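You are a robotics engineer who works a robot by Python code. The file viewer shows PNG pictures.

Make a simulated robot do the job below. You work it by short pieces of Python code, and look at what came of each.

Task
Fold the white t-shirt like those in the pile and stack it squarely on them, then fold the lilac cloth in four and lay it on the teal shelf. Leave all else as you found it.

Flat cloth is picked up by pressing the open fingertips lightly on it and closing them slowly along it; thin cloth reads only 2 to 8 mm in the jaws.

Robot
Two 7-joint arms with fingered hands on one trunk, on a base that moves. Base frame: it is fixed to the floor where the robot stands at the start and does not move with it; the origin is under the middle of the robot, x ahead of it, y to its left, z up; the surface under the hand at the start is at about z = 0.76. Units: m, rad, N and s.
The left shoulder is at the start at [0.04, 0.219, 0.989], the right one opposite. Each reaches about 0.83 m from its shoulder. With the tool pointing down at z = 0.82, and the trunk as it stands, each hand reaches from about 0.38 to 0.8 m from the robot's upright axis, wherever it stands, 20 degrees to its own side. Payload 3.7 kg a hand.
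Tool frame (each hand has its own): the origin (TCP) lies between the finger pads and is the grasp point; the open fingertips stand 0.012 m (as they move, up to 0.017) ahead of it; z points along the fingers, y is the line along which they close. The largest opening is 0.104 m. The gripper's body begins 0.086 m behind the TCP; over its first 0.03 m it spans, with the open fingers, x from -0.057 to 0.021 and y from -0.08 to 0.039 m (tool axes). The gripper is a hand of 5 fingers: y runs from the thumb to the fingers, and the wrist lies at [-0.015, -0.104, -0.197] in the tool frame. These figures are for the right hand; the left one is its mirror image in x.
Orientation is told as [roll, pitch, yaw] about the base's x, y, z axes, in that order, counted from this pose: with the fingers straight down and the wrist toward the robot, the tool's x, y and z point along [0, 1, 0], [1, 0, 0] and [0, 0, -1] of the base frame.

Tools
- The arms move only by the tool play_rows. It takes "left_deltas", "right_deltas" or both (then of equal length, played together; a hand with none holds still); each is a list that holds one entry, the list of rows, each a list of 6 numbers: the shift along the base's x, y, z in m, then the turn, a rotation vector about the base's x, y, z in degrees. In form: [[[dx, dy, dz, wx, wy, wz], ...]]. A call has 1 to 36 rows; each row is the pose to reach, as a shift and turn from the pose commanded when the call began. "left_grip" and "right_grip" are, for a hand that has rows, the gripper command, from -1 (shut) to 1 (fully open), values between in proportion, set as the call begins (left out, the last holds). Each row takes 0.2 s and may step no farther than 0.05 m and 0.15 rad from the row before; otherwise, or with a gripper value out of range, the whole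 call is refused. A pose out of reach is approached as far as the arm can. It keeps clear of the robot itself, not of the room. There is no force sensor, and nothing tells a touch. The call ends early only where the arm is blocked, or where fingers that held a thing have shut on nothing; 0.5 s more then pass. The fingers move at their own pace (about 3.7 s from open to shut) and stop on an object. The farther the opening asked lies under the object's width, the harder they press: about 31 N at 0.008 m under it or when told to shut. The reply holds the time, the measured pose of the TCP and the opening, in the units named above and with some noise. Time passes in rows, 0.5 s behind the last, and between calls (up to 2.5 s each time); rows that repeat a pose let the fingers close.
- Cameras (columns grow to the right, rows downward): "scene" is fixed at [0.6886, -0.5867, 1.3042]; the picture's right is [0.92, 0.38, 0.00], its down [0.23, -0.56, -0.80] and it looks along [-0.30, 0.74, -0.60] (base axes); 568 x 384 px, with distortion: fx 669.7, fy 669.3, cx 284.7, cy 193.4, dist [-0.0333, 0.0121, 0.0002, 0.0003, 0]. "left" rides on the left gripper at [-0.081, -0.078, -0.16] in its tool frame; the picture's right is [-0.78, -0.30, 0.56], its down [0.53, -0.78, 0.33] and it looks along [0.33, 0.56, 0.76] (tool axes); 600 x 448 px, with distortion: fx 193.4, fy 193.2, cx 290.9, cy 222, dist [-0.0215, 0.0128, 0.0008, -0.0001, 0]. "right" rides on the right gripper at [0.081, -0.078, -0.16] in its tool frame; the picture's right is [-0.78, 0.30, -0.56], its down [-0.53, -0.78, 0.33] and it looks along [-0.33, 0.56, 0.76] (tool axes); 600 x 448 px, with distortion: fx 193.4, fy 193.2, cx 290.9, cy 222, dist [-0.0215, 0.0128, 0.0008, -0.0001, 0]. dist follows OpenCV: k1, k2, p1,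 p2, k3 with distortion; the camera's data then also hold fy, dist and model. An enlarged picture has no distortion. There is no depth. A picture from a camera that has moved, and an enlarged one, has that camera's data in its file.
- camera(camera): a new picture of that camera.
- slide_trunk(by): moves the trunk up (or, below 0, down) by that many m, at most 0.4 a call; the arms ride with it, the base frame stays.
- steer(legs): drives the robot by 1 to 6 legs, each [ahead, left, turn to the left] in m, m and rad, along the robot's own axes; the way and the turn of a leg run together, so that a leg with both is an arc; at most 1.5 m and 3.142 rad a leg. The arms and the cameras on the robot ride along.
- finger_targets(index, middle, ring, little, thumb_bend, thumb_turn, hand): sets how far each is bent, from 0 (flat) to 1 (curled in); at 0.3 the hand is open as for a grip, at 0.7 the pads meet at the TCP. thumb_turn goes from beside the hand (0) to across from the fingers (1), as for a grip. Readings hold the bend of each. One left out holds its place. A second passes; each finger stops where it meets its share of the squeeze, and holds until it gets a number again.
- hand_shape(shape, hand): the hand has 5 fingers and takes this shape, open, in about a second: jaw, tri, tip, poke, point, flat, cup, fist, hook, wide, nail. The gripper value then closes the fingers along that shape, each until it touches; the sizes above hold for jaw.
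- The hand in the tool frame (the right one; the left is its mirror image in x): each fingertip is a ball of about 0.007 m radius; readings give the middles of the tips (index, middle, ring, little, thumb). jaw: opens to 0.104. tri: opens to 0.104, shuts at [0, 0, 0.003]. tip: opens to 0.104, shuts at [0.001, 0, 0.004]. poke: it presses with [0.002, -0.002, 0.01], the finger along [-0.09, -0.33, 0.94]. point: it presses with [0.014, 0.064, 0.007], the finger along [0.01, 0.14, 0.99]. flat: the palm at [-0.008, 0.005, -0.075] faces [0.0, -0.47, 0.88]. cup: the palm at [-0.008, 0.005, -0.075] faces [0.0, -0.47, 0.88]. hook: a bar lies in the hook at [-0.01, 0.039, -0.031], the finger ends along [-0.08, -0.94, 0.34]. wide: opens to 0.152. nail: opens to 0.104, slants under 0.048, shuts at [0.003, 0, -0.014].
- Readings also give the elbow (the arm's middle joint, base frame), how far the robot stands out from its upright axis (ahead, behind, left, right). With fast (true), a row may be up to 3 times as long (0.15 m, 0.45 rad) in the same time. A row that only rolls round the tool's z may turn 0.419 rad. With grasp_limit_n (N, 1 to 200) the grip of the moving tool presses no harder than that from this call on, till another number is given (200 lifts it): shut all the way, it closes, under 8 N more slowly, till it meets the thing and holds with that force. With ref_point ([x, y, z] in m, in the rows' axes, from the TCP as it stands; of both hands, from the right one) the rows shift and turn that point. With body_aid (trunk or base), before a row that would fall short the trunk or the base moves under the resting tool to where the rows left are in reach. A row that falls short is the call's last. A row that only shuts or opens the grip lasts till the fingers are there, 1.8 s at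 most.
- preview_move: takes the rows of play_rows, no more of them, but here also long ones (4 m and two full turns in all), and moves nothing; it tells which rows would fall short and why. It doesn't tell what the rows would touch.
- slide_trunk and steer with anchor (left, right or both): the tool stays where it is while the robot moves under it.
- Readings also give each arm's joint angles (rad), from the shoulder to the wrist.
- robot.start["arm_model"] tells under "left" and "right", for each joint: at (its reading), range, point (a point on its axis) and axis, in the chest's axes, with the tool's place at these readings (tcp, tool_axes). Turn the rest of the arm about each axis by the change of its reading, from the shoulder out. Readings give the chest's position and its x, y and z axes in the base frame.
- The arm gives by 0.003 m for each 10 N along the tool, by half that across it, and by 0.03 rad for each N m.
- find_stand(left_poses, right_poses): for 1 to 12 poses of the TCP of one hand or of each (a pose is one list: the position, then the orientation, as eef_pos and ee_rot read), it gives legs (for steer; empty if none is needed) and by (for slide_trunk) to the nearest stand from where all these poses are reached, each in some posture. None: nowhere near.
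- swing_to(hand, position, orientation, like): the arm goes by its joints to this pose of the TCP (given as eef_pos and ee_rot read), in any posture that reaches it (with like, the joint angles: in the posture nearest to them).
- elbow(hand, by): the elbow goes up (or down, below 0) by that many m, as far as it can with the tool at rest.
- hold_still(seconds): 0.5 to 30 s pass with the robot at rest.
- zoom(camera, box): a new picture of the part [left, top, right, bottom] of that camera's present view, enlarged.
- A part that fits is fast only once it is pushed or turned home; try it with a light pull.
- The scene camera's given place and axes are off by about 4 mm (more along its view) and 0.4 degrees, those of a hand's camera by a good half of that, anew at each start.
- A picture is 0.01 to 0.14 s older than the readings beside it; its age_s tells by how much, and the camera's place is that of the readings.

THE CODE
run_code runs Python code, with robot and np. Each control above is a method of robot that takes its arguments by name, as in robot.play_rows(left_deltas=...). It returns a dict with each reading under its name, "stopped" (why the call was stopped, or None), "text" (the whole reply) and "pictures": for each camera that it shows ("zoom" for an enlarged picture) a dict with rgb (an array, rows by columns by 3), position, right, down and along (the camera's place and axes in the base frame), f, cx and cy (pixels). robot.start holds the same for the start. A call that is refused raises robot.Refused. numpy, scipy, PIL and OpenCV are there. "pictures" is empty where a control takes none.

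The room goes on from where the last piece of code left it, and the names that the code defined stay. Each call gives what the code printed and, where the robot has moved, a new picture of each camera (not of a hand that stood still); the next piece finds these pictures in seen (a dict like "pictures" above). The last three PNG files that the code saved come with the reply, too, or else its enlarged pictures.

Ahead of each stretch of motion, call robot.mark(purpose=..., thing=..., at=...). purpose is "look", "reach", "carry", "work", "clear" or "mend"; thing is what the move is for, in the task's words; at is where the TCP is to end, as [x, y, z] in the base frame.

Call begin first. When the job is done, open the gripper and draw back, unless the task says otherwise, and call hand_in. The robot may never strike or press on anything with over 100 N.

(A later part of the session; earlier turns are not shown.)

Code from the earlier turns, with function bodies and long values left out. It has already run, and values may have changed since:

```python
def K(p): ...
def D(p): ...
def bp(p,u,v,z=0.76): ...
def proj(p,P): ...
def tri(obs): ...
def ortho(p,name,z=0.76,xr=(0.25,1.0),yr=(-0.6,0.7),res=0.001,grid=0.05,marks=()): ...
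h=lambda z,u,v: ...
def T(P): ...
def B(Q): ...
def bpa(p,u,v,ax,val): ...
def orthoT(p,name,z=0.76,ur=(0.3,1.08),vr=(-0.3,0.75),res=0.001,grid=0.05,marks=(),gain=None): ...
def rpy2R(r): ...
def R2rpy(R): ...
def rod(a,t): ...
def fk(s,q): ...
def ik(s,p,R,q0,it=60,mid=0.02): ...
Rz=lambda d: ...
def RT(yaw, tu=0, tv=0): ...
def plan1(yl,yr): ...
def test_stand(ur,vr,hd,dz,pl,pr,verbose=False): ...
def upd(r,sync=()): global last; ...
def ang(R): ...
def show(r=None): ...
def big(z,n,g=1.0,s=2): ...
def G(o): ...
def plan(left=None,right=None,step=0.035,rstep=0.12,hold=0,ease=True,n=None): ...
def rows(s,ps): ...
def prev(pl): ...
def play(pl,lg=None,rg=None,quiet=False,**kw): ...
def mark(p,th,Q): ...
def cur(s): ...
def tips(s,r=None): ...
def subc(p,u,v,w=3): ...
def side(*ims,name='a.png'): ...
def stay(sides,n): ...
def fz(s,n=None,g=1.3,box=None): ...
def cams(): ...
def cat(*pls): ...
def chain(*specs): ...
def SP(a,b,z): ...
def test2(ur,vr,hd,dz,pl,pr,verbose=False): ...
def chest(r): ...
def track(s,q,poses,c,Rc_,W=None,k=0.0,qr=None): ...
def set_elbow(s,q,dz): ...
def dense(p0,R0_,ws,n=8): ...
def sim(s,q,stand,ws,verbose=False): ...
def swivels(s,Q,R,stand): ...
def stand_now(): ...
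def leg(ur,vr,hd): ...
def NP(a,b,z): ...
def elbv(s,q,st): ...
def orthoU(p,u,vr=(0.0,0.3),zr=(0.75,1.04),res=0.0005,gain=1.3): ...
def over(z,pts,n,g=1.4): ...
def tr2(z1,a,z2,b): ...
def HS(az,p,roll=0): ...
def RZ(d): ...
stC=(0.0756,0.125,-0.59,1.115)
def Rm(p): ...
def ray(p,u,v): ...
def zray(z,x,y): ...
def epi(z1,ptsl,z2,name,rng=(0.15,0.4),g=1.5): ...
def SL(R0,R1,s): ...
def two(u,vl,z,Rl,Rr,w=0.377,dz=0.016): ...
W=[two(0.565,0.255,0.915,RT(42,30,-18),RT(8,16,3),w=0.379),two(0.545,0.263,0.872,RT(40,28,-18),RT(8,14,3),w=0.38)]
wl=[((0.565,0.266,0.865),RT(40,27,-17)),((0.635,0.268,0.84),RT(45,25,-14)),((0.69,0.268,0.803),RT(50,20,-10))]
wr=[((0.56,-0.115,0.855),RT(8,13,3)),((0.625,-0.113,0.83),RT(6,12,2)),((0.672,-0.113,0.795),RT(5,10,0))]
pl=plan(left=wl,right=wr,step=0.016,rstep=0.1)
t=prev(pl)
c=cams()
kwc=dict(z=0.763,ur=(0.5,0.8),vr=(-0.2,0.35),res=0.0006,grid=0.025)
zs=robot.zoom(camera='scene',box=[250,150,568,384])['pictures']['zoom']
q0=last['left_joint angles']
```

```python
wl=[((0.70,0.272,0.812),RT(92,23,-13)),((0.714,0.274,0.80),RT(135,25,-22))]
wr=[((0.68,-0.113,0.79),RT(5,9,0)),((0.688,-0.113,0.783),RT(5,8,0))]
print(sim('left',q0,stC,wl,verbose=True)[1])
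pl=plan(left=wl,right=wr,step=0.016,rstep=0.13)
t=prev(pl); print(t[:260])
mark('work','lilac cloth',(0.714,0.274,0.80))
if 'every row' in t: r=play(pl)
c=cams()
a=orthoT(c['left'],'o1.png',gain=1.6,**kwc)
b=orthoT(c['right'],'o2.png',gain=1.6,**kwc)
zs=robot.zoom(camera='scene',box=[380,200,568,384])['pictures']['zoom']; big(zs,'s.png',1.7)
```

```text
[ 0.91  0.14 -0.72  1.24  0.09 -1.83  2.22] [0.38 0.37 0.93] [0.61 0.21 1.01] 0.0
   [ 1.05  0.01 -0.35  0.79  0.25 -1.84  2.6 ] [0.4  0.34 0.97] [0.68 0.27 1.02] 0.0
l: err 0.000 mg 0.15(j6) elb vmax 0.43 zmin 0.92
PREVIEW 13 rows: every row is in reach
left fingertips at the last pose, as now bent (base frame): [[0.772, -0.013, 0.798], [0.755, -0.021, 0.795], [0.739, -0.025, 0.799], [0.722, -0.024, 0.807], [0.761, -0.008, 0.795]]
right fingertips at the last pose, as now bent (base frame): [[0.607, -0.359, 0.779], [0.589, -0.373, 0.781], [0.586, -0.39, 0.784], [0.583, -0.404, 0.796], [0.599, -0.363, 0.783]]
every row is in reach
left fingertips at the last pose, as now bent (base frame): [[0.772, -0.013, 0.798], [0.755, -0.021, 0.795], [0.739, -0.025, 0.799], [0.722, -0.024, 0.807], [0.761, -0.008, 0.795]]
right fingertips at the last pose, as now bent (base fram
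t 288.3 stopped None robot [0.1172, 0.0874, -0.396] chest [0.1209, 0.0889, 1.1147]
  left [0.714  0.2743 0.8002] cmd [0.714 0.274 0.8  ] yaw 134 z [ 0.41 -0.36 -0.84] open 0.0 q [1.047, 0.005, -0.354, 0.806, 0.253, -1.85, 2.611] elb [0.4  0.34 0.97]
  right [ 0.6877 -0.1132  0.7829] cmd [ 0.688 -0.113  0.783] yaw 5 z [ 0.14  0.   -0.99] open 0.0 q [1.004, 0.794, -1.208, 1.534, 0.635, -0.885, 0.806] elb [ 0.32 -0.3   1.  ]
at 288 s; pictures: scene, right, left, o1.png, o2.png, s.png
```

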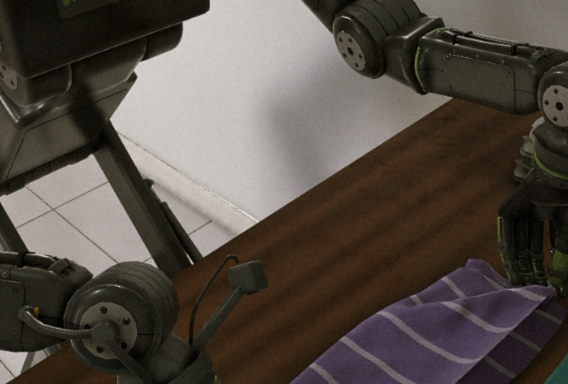

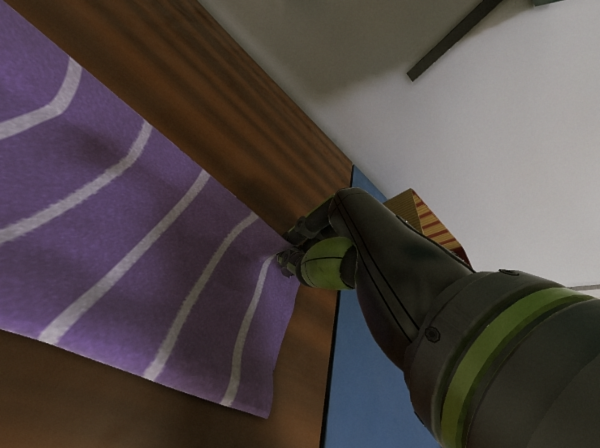

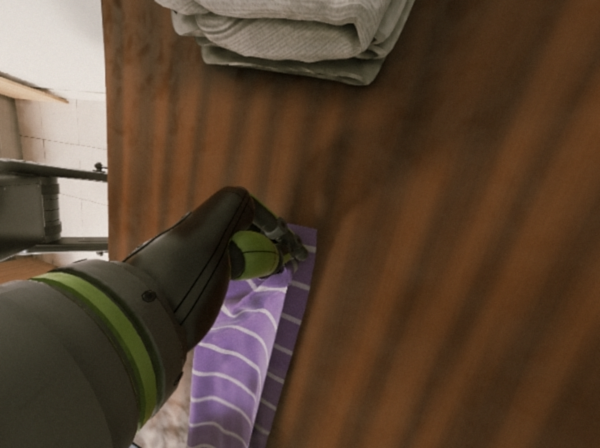

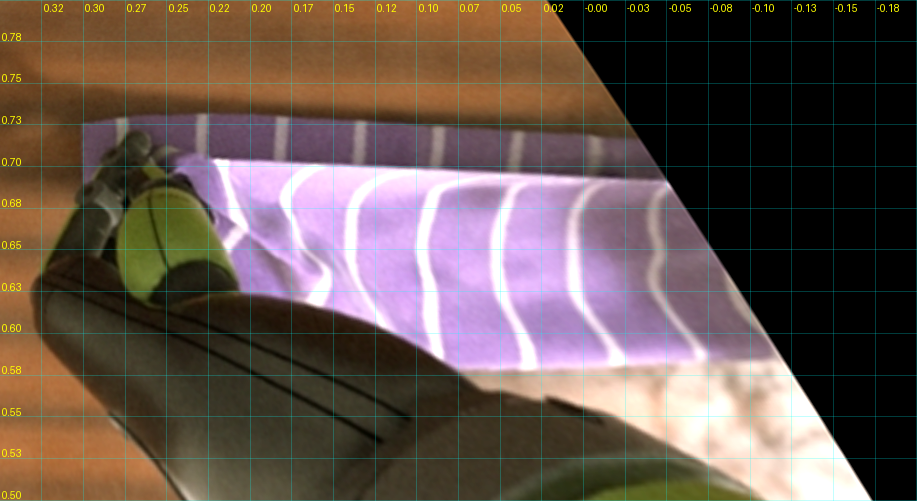

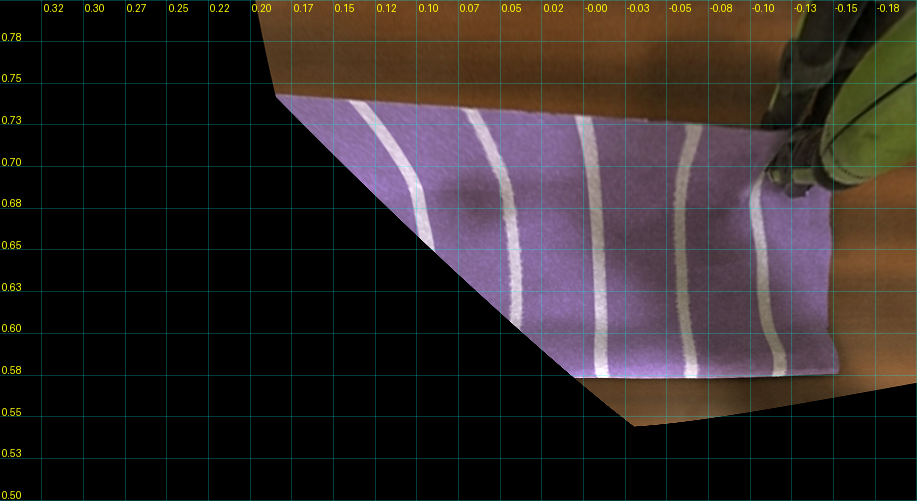

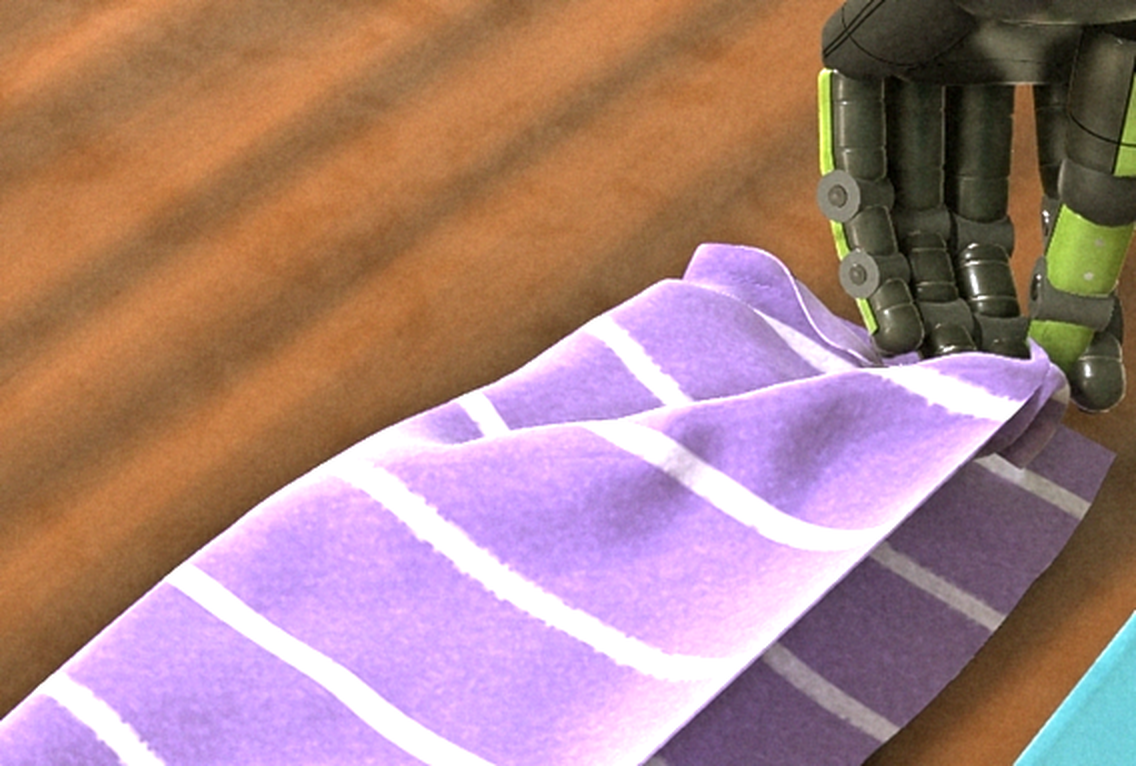

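```python
zl=robot.zoom(camera='left',box=[205,205,345,325])['pictures']['zoom']; big(zl,'l.png',1.3)
zs=robot.zoom(camera='scene',box=[468,240,568,330])['pictures']['zoom']; big(zs,'s.png',2.0)
print(T(zl['position']))
```

```text
[0.751  0.3431 0.9789]
at 288 s; pictures: l.png, s.png
```

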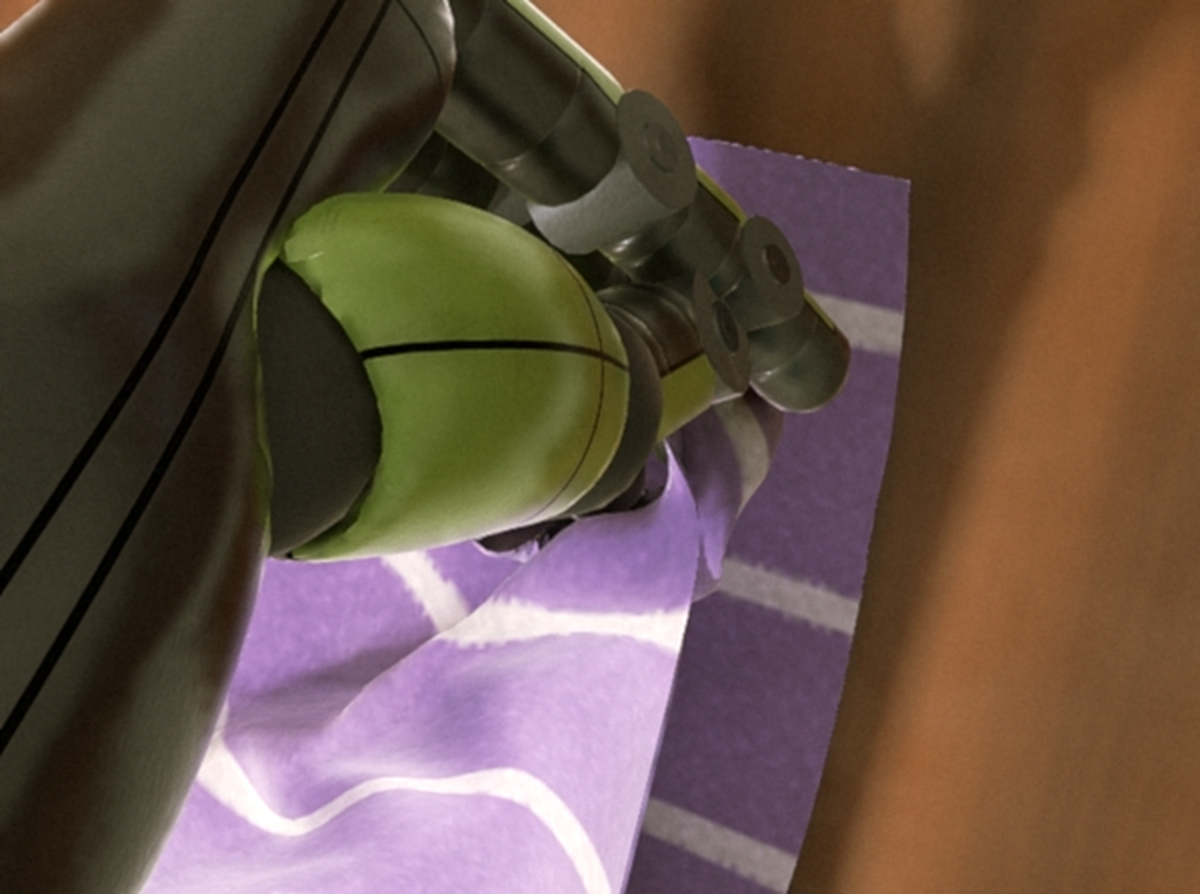

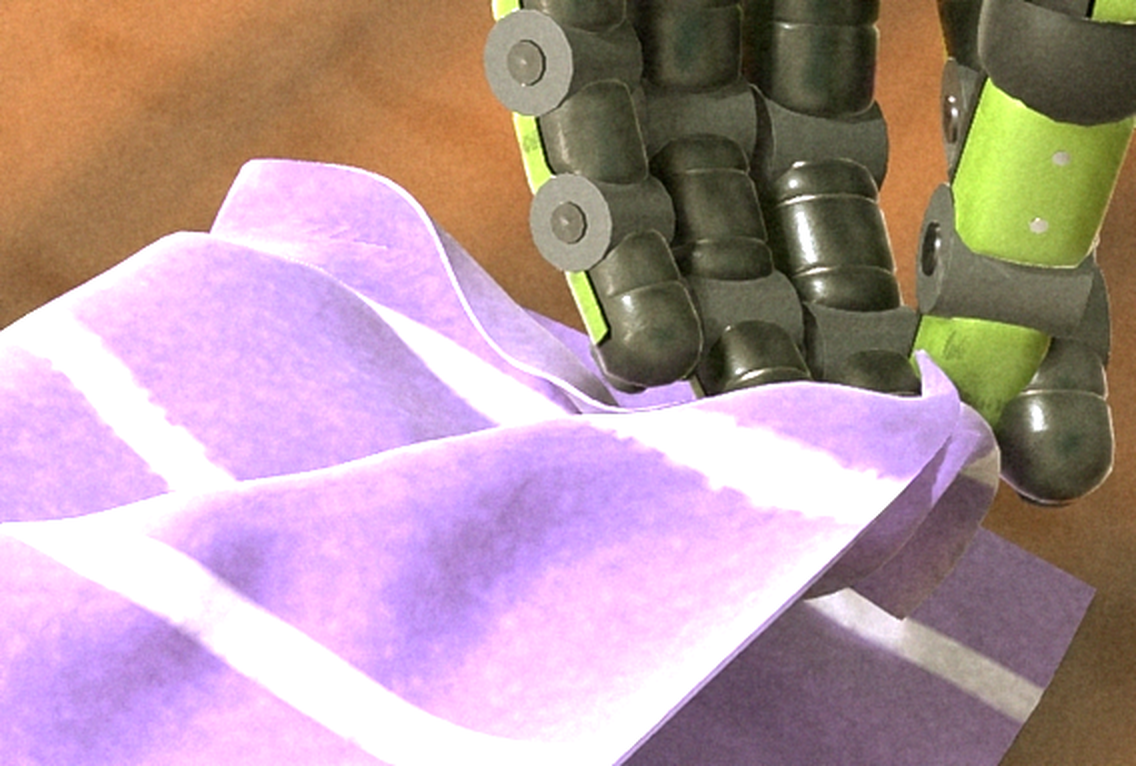

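```python
r=play(plan(left=[((0.712,0.276,0.788),None)],right=[((0.689,-0.114,0.778),None)],n=3),quiet=True)
mark('clear','lilac cloth',(0.68,0.27,0.87))
r=play(plan(left=[((0.713,0.277,0.79),None)],right=[((0.692,-0.114,0.78),None)],n=5),lg=G(0.028),rg=G(0.028),quiet=True)
wl=[((0.713,0.279,0.82),None),((0.68,0.285,0.875),RT(60,18,-8))]
wr=[((0.695,-0.114,0.81),None),((0.68,-0.115,0.865),RT(30,8,0))]
pl=plan(left=wl,right=wr,step=0.02,rstep=0.14)
t=prev(pl); print(t[:60])
if 'every row' in t: r=play(pl)
c=cams()
a=orthoT(c['left'],'o1.png',gain=1.6,**kwc)
b=orthoT(c['right'],'o2.png',gain=1.6,**kwc)
zs=robot.zoom(camera='scene',box=[380,200,568,384])['pictures']['zoom']; big(zs,'s.png',1.6)
```

```text
PREVIEW 13 rows: every row is in reach
left fingertips at the last pose, as now bent (base frame): [[0.758, 0.016, 0.874], [0.748, 0.029, 0.868], [0.738, 0.043, 0.866], [0.729, 0.059, 0.873], [0.721, -0.005, 0.871]]
right fingertips at the last pose, as now bent (base frame): [[0.607, -0.354, 0.864], [0.61, -0.371, 0.865], [0.611, -0.387, 0.87], [0.614, -0.401, 0.883], [0.566, -0.366, 0.86]]
every row is in reach
left fingertips at the last pose, as n
t 295.1 stopped None robot [0.1172, 0.0874, -0.396] chest [0.1208, 0.0892, 1.1153]
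  left [0.6788 0.2854 0.8751] cmd [0.68  0.285 0.875] yaw 60 z [ 0.31 -0.14 -0.94] open 0.0262 q [1.056, 0.408, -1.035, 1.595, 0.304, -1.824, 1.929] elb [0.38 0.46 0.98]
  right [ 0.6798 -0.1151  0.8654] cmd [ 0.68  -0.115  0.865] yaw 30 z [ 0.14  0.   -0.99] open 0.029 q [1.187, 0.897, -1.21, 1.539, 1.201, -0.855, 0.087] elb [ 0.31 -0.33  1.04]
at 295 s; pictures: scene, right, left, o1.png, o2.png, s.png
```

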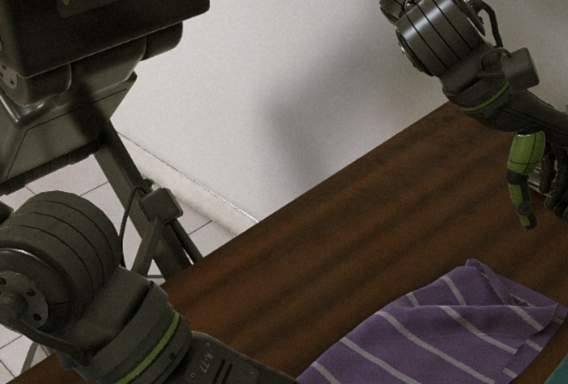

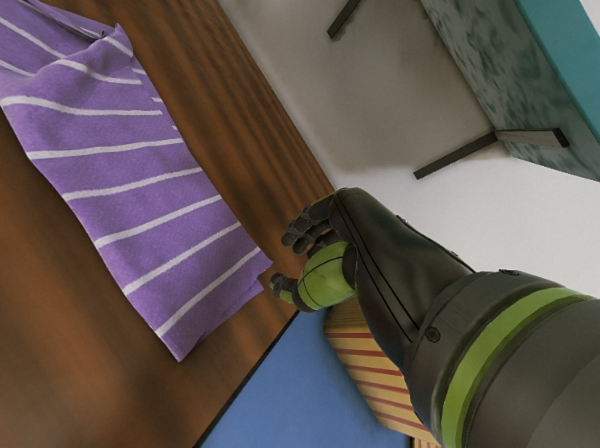

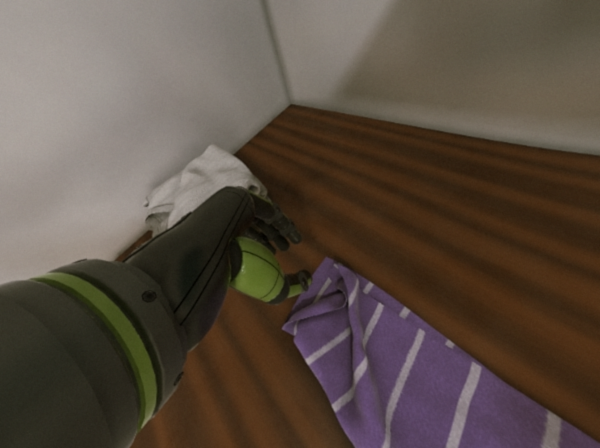

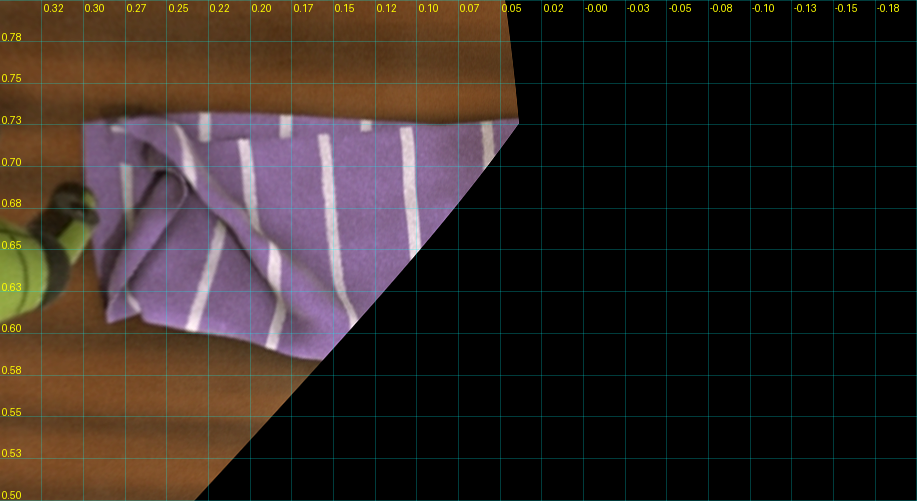

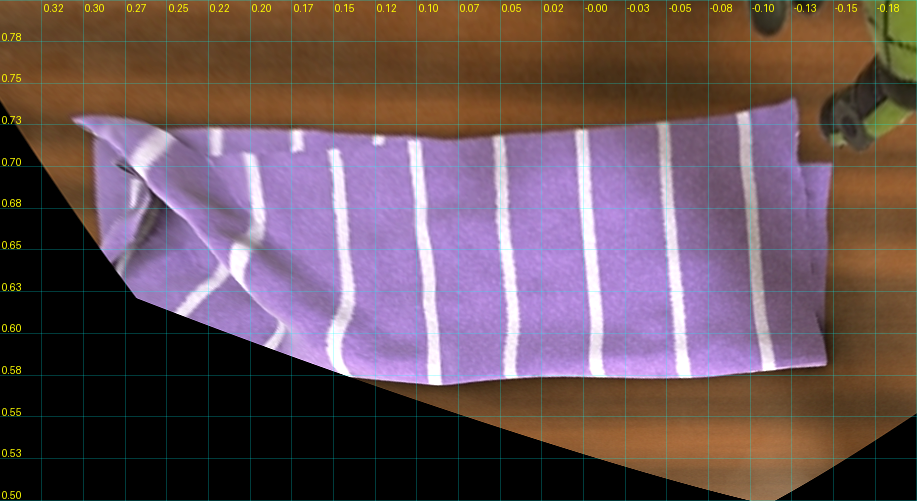

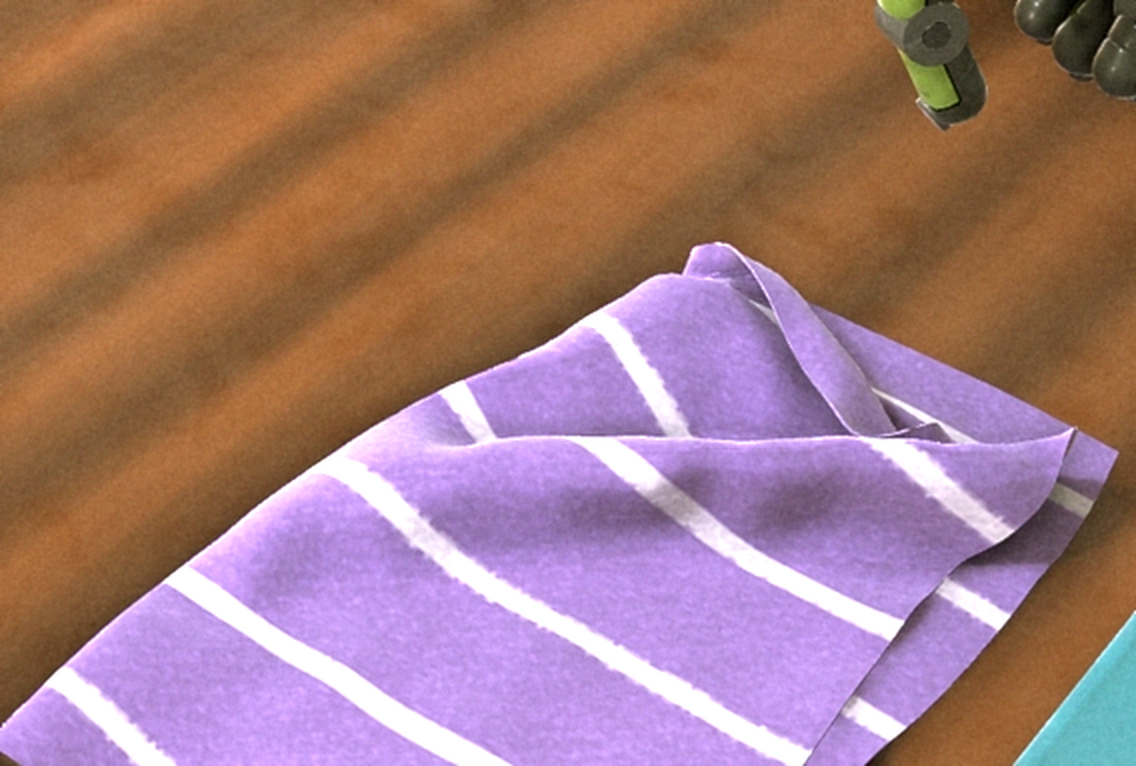

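```python
zl=robot.zoom(camera='left',box=[272,248,402,358])['pictures']['zoom']; big(zl,'l.png',1.7)
zs=robot.zoom(camera='scene',box=[473,262,568,337])['pictures']['zoom']; big(zs,'s.png',1.7)
zr=robot.zoom(camera='right',box=[40,5,150,85])['pictures']['zoom']; big(zr,'r.png',1.7)
print(T(zl['position']),T(zr['position']))
```

```text
[0.6561 0.2018 1.0493] [ 0.5507 -0.0852  1.0087]
at 295 s; pictures: l.png, s.png, r.png
```

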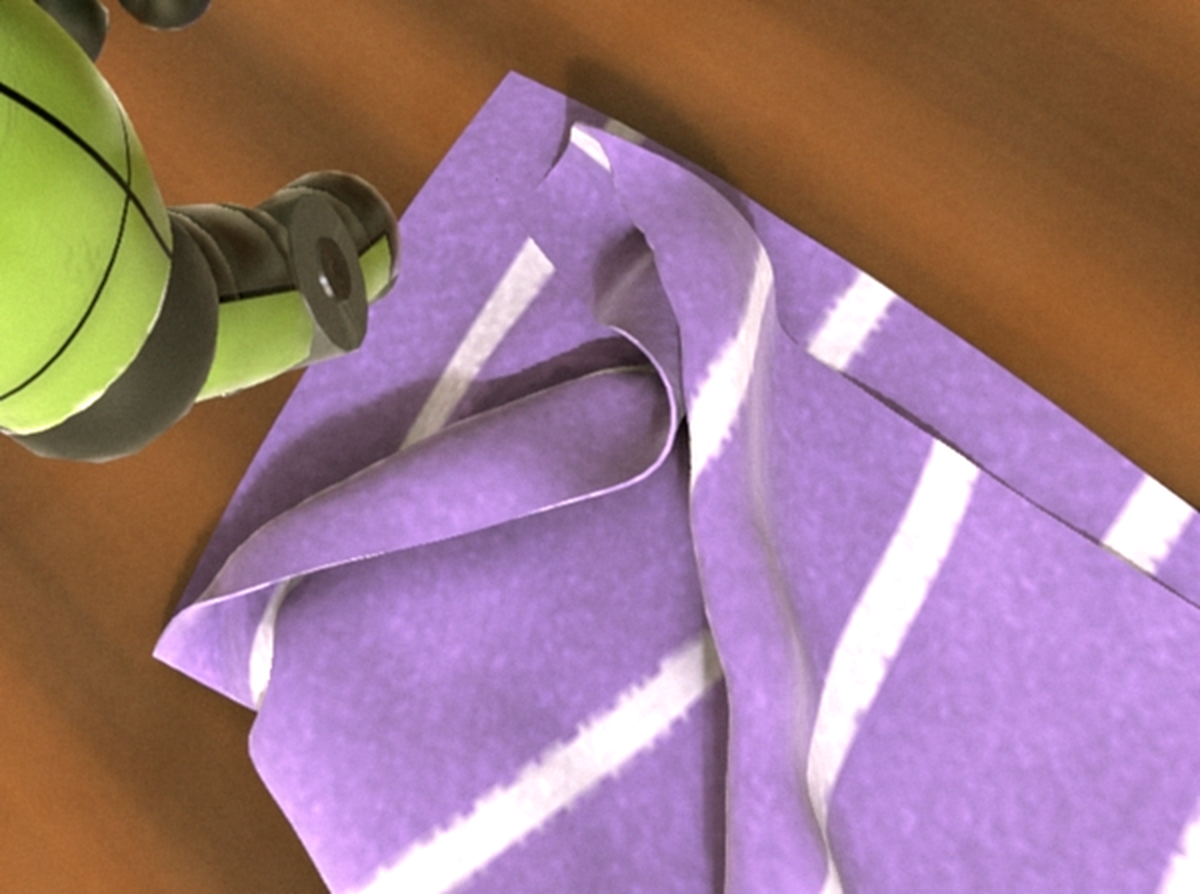

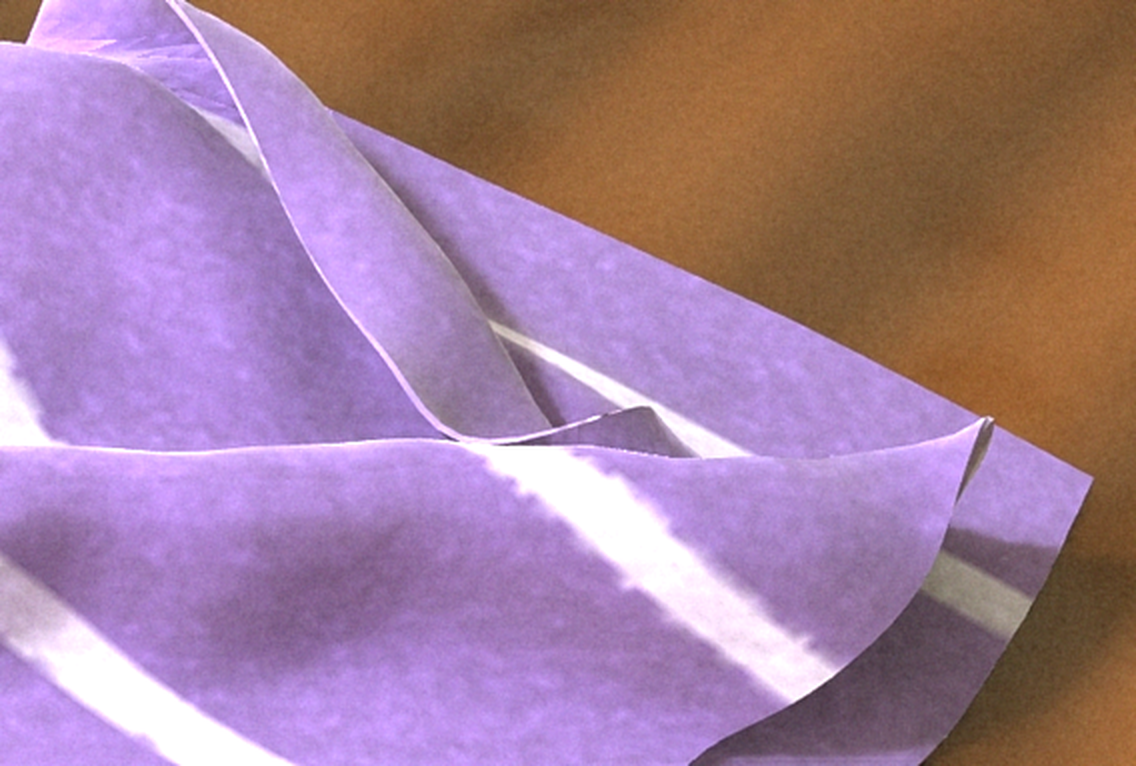

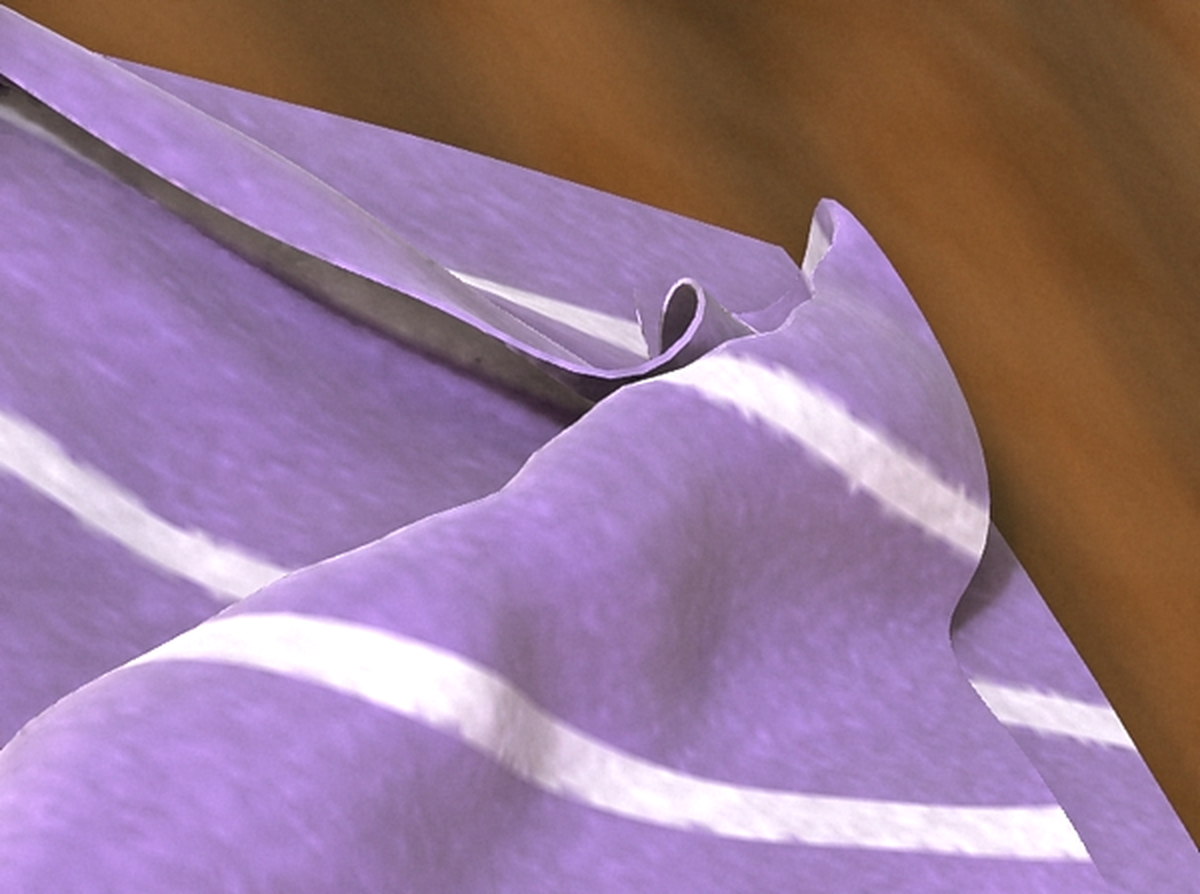

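```python
for n,xy in [('c',(510,72)),('a',(520,215)),('Pedge',(300,370))]:
    print(n,np.round(T(bp(*h(zl,*xy),0.7605)),4))
wl=[((0.70,0.291,0.795),RT(15,0,0))]
wr=[((0.679,-0.143,0.795),RT(0,0,0))]
pl=plan(left=wl,right=wr,step=0.02,rstep=0.13)
t=prev(pl); print(t[:60])
mark('mend','lilac cloth',(0.70,0.291,0.795))
if 'every row' in t: r=play(pl)
zl=robot.zoom(camera='left',box=[255,215,395,335])['pictures']['zoom']
zr=robot.zoom(camera='right',box=[200,215,340,335])['pictures']['zoom']
tl,tr_=tips('left'),tips('right'); print(tl,tr_)
a=orthoT(zl,'o1.png',z=0.7605,ur=(0.65,0.75),vr=(0.23,0.34),res=0.00015,grid=0.01,gain=1.6,marks=[p[:2] for p in tl[[0,1,4]]])
b=orthoT(zr,'o2.png',z=0.7605,ur=(0.63,0.75),vr=(-0.19,-0.08),res=0.00015,grid=0.01,gain=1.6,marks=[p[:2] for p in tr_[[0,1,4]]])
```

```text
c [0.7262 0.3002 0.7605]
a [0.705  0.2817 0.7605]
Pedge [0.6577 0.2959 0.7605]
PREVIEW 8 rows: every row is in reach
left fingertips at the last pose, as now bent (base frame): [[0.778, -0.002, 0.791], [0.78, 0.015, 0.791], [0.782, 0.032, 0.795], [0.787, 0.047, 0.807], [0.736, 0.01, 0.792]]
right fingertips at the last pose, as now bent (base frame): [[0.597, -0.39, 0.791], [0.591, -0.406, 0.791], [0.584, -0.422, 0.795], [0.581, -0.437, 0.807], [0.555, -0.38, 0.792]]
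every row is in reach
left fingertips at the last pose, as n
t 297.6 stopped None robot [0.1172, 0.0874, -0.396] chest [0.1211, 0.0894, 1.115]
  left [0.7    0.2918 0.7951] cmd [0.7   0.291 0.795] yaw 15 z [ 0. -0. -1.] open 0.0262 q [1.086, 0.485, -1.183, 1.382, 0.546, -1.316, 1.131] elb [0.38 0.48 0.99]
  right [ 0.6784 -0.143   0.7954] cmd [ 0.679 -0.143  0.795] yaw 0 z [ 0.  0. -1.] open 0.029 q [1.101, 0.822, -1.244, 1.482, 0.836, -1.004, 0.749] elb [ 0.32 -0.31  1.02]
[[0.7219 0.2911 0.7914]
 [0.7163 0.3082 0.7912]
 [0.7126 0.3245 0.7949]
 [0.7118 0.3392 0.8071]
 [0.6788 0.2858 0.7921]] [[ 0.699  -0.1381  0.7912]
 [ 0.6997 -0.1536  0.7915]
 [ 0.6996 -0.1707  0.7952]
 [ 0.7022 -0.1862  0.8081]
 [ 0.6569 -0.1433  0.7919]]
at 298 s; pictures: scene, right, left, o1.png, o2.png
```

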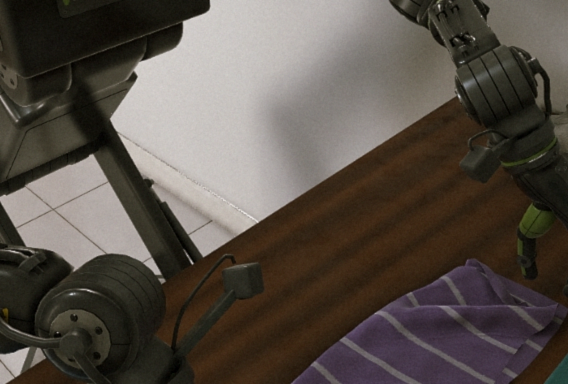

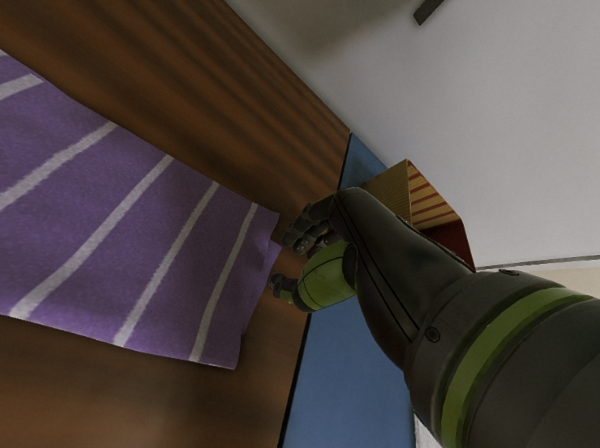

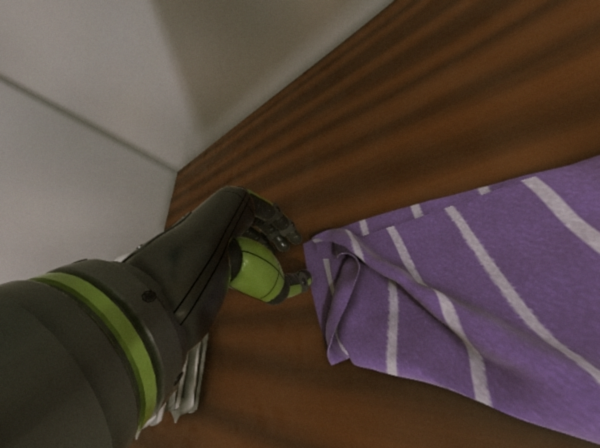

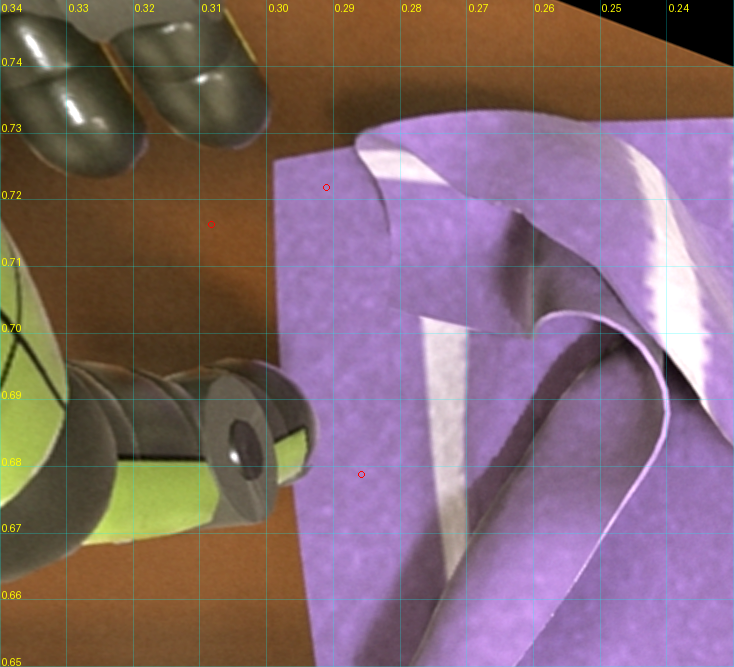

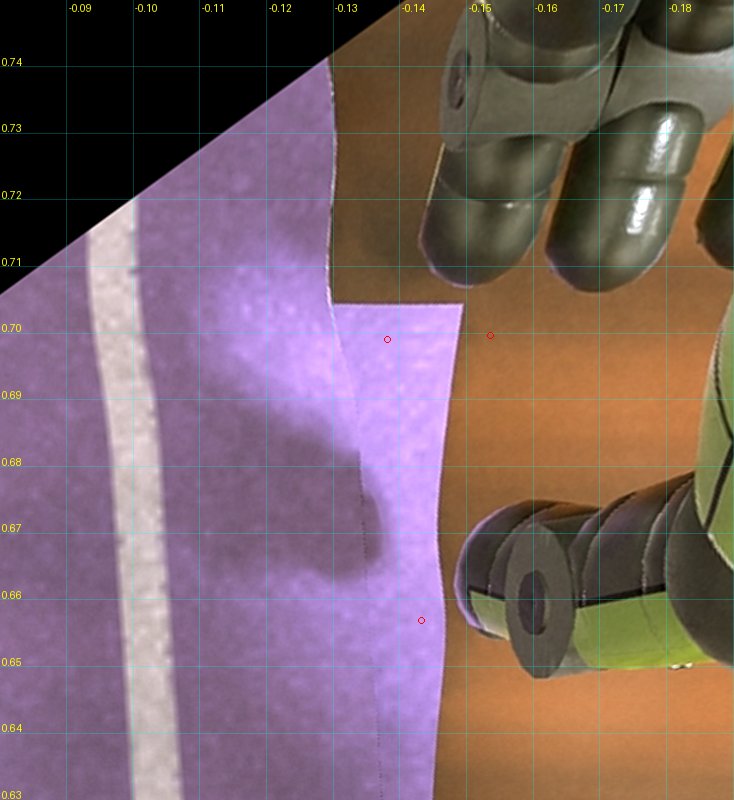

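```python
pl=plan(left=[((0.699,0.2925,0.7695),RT(14,0,0))],right=[((0.6795,-0.1435,0.7695),RT(-5,0,0))],step=0.008)
r=play(pl)
print(tips('left'),tips('right'))
zl=robot.zoom(camera='left',box=[255,215,395,335])['pictures']['zoom']
zr=robot.zoom(camera='right',box=[200,215,340,335])['pictures']['zoom']
big(zl,'l.png',1.7);big(zr,'r.png',1.7)
```

```text
t 299.0 stopped None robot [0.1172, 0.0874, -0.396] chest [0.1197, 0.0902, 1.1154]
  left [0.6991 0.2924 0.7719] cmd [0.699  0.2925 0.7695] yaw 14 z [ 0. -0. -1.] open 0.0266 q [1.061, 0.482, -1.213, 1.346, 0.534, -1.25, 1.134] elb [0.37 0.48 0.98]
  right [ 0.6788 -0.1436  0.7718] cmd [ 0.6795 -0.1435  0.7695] yaw -5 z [ 0.  0. -1.] open 0.029 q [1.058, 0.787, -1.246, 1.449, 0.745, -1.009, 0.866] elb [ 0.32 -0.3   1.  ]
[[0.7196 0.2919 0.7681]
 [0.7157 0.3085 0.768 ]
 [0.7123 0.3249 0.7718]
 [0.7117 0.3396 0.784 ]
 [0.6778 0.2868 0.7688]] [[ 0.6997 -0.1406  0.7676]
 [ 0.6991 -0.1561  0.7679]
 [ 0.6974 -0.1731  0.7716]
 [ 0.6986 -0.1888  0.7845]
 [ 0.6573 -0.142   0.7683]]
at 299 s; pictures: scene, right, left, l.png, r.png
```

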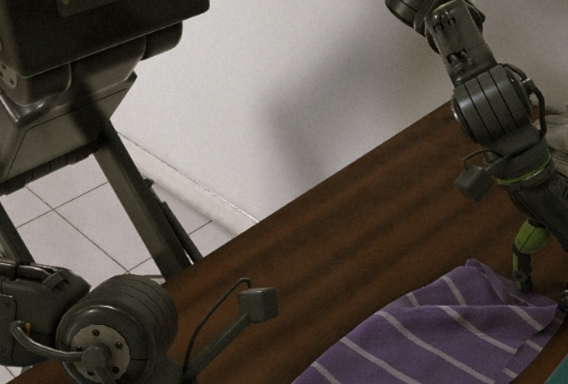

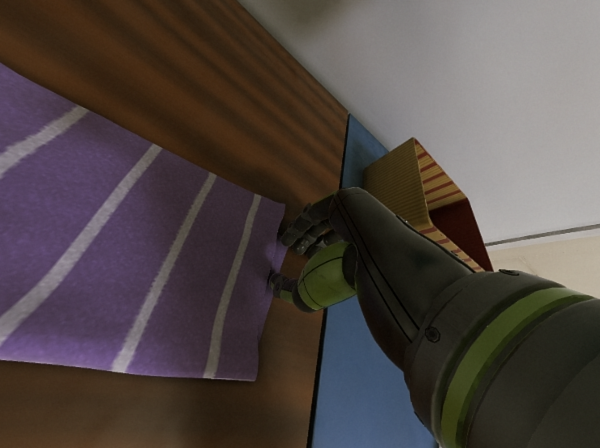

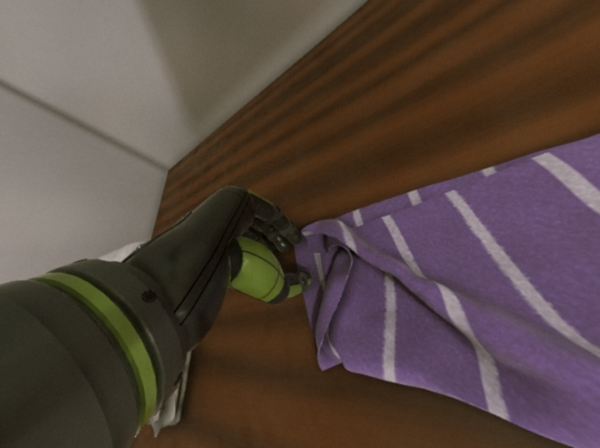

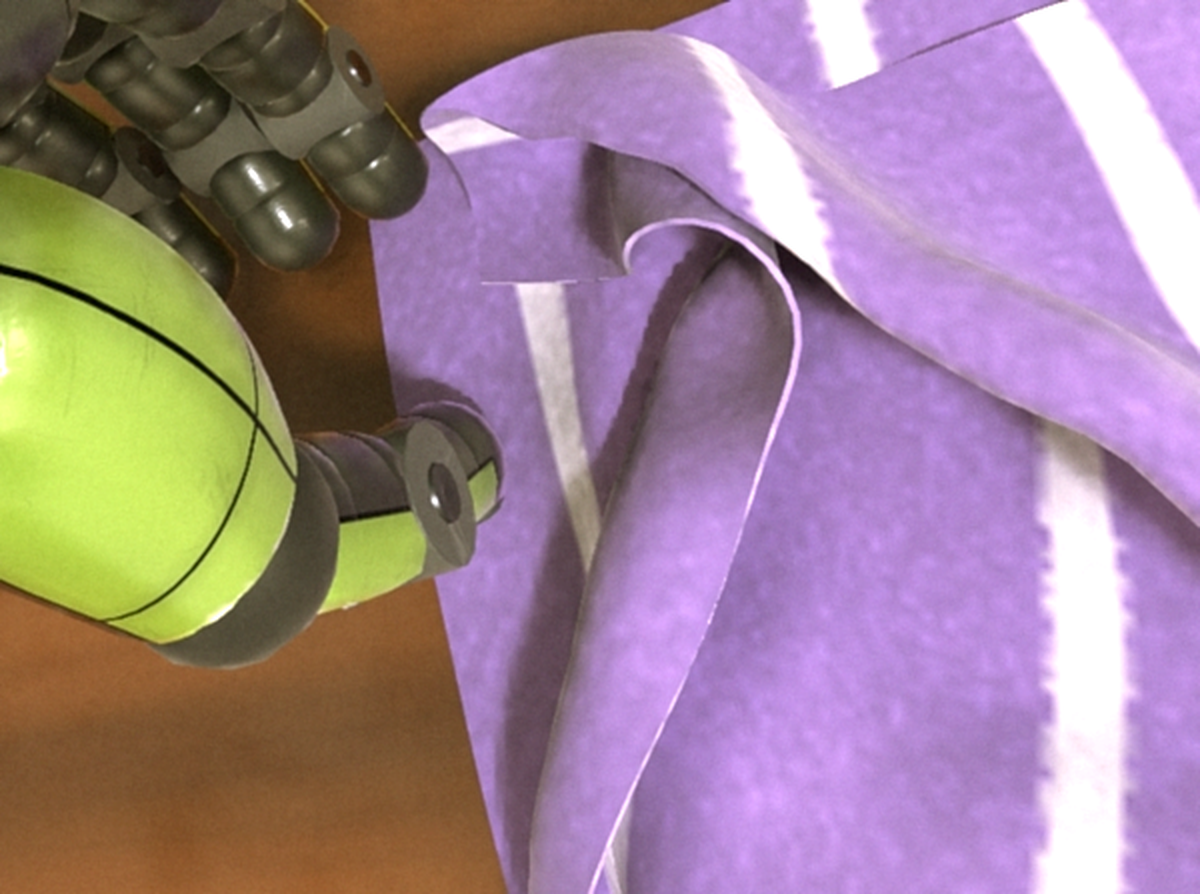

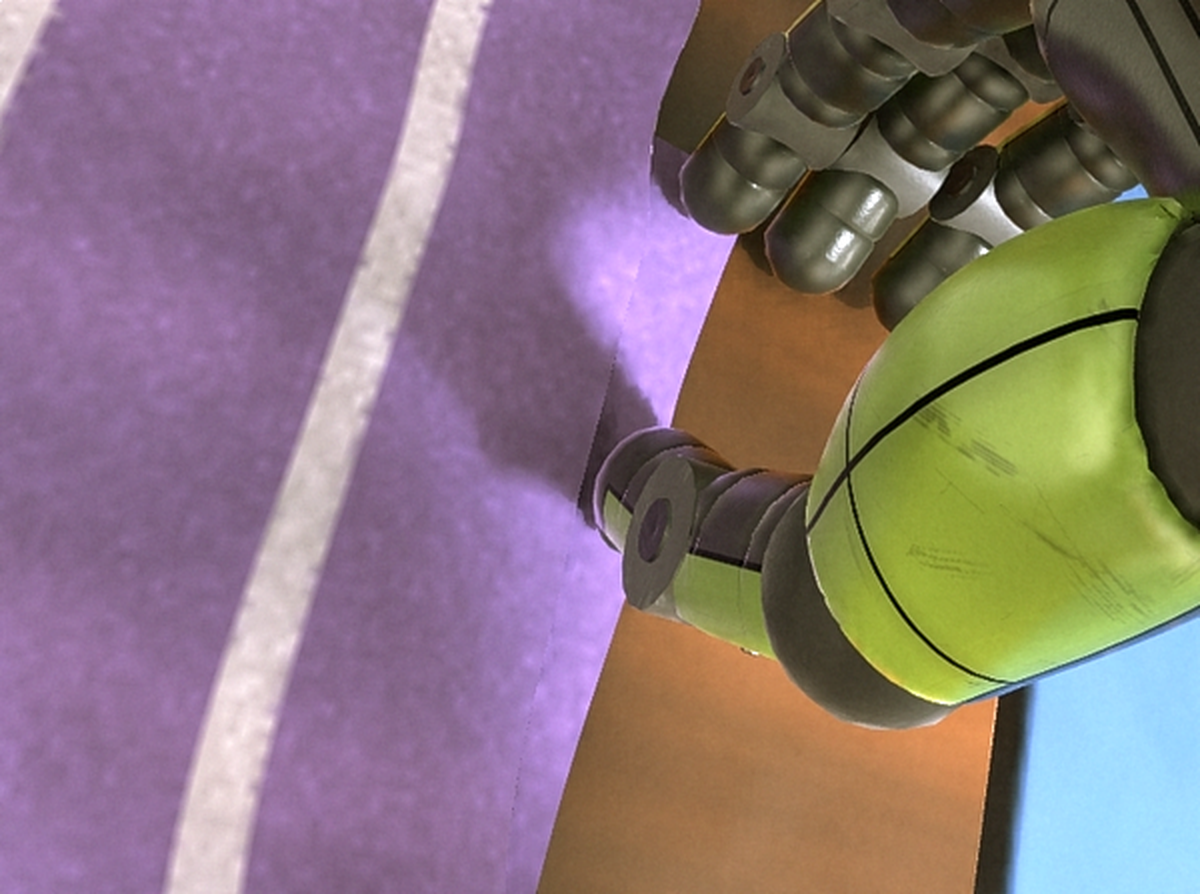

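```python
r=play(stay(('left','right'),8),lg=-1,rg=-1)
zl=robot.zoom(camera='left',box=[255,215,395,335])['pictures']['zoom']
zr=robot.zoom(camera='right',box=[200,215,340,335])['pictures']['zoom']
big(zl,'l.png',1.7);big(zr,'r.png',1.7)
```

```text
t 302.6 stopped None robot [0.1172, 0.0874, -0.396] chest [0.12, 0.0903, 1.1153]
  left [0.6988 0.2936 0.7712] cmd [0.699  0.2925 0.7695] yaw 14 z [ 0.  0. -1.] open 0.0 q [1.061, 0.482, -1.215, 1.347, 0.532, -1.253, 1.133] elb [0.37 0.48 0.98]
  right [ 0.6796 -0.1429  0.7716] cmd [ 0.6795 -0.1435  0.7695] yaw -5 z [ 0. -0. -1.] open 0.0 q [1.058, 0.785, -1.246, 1.449, 0.744, -1.009, 0.867] elb [ 0.32 -0.3   1.  ]
at 303 s; pictures: scene, right, left, l.png, r.png
```

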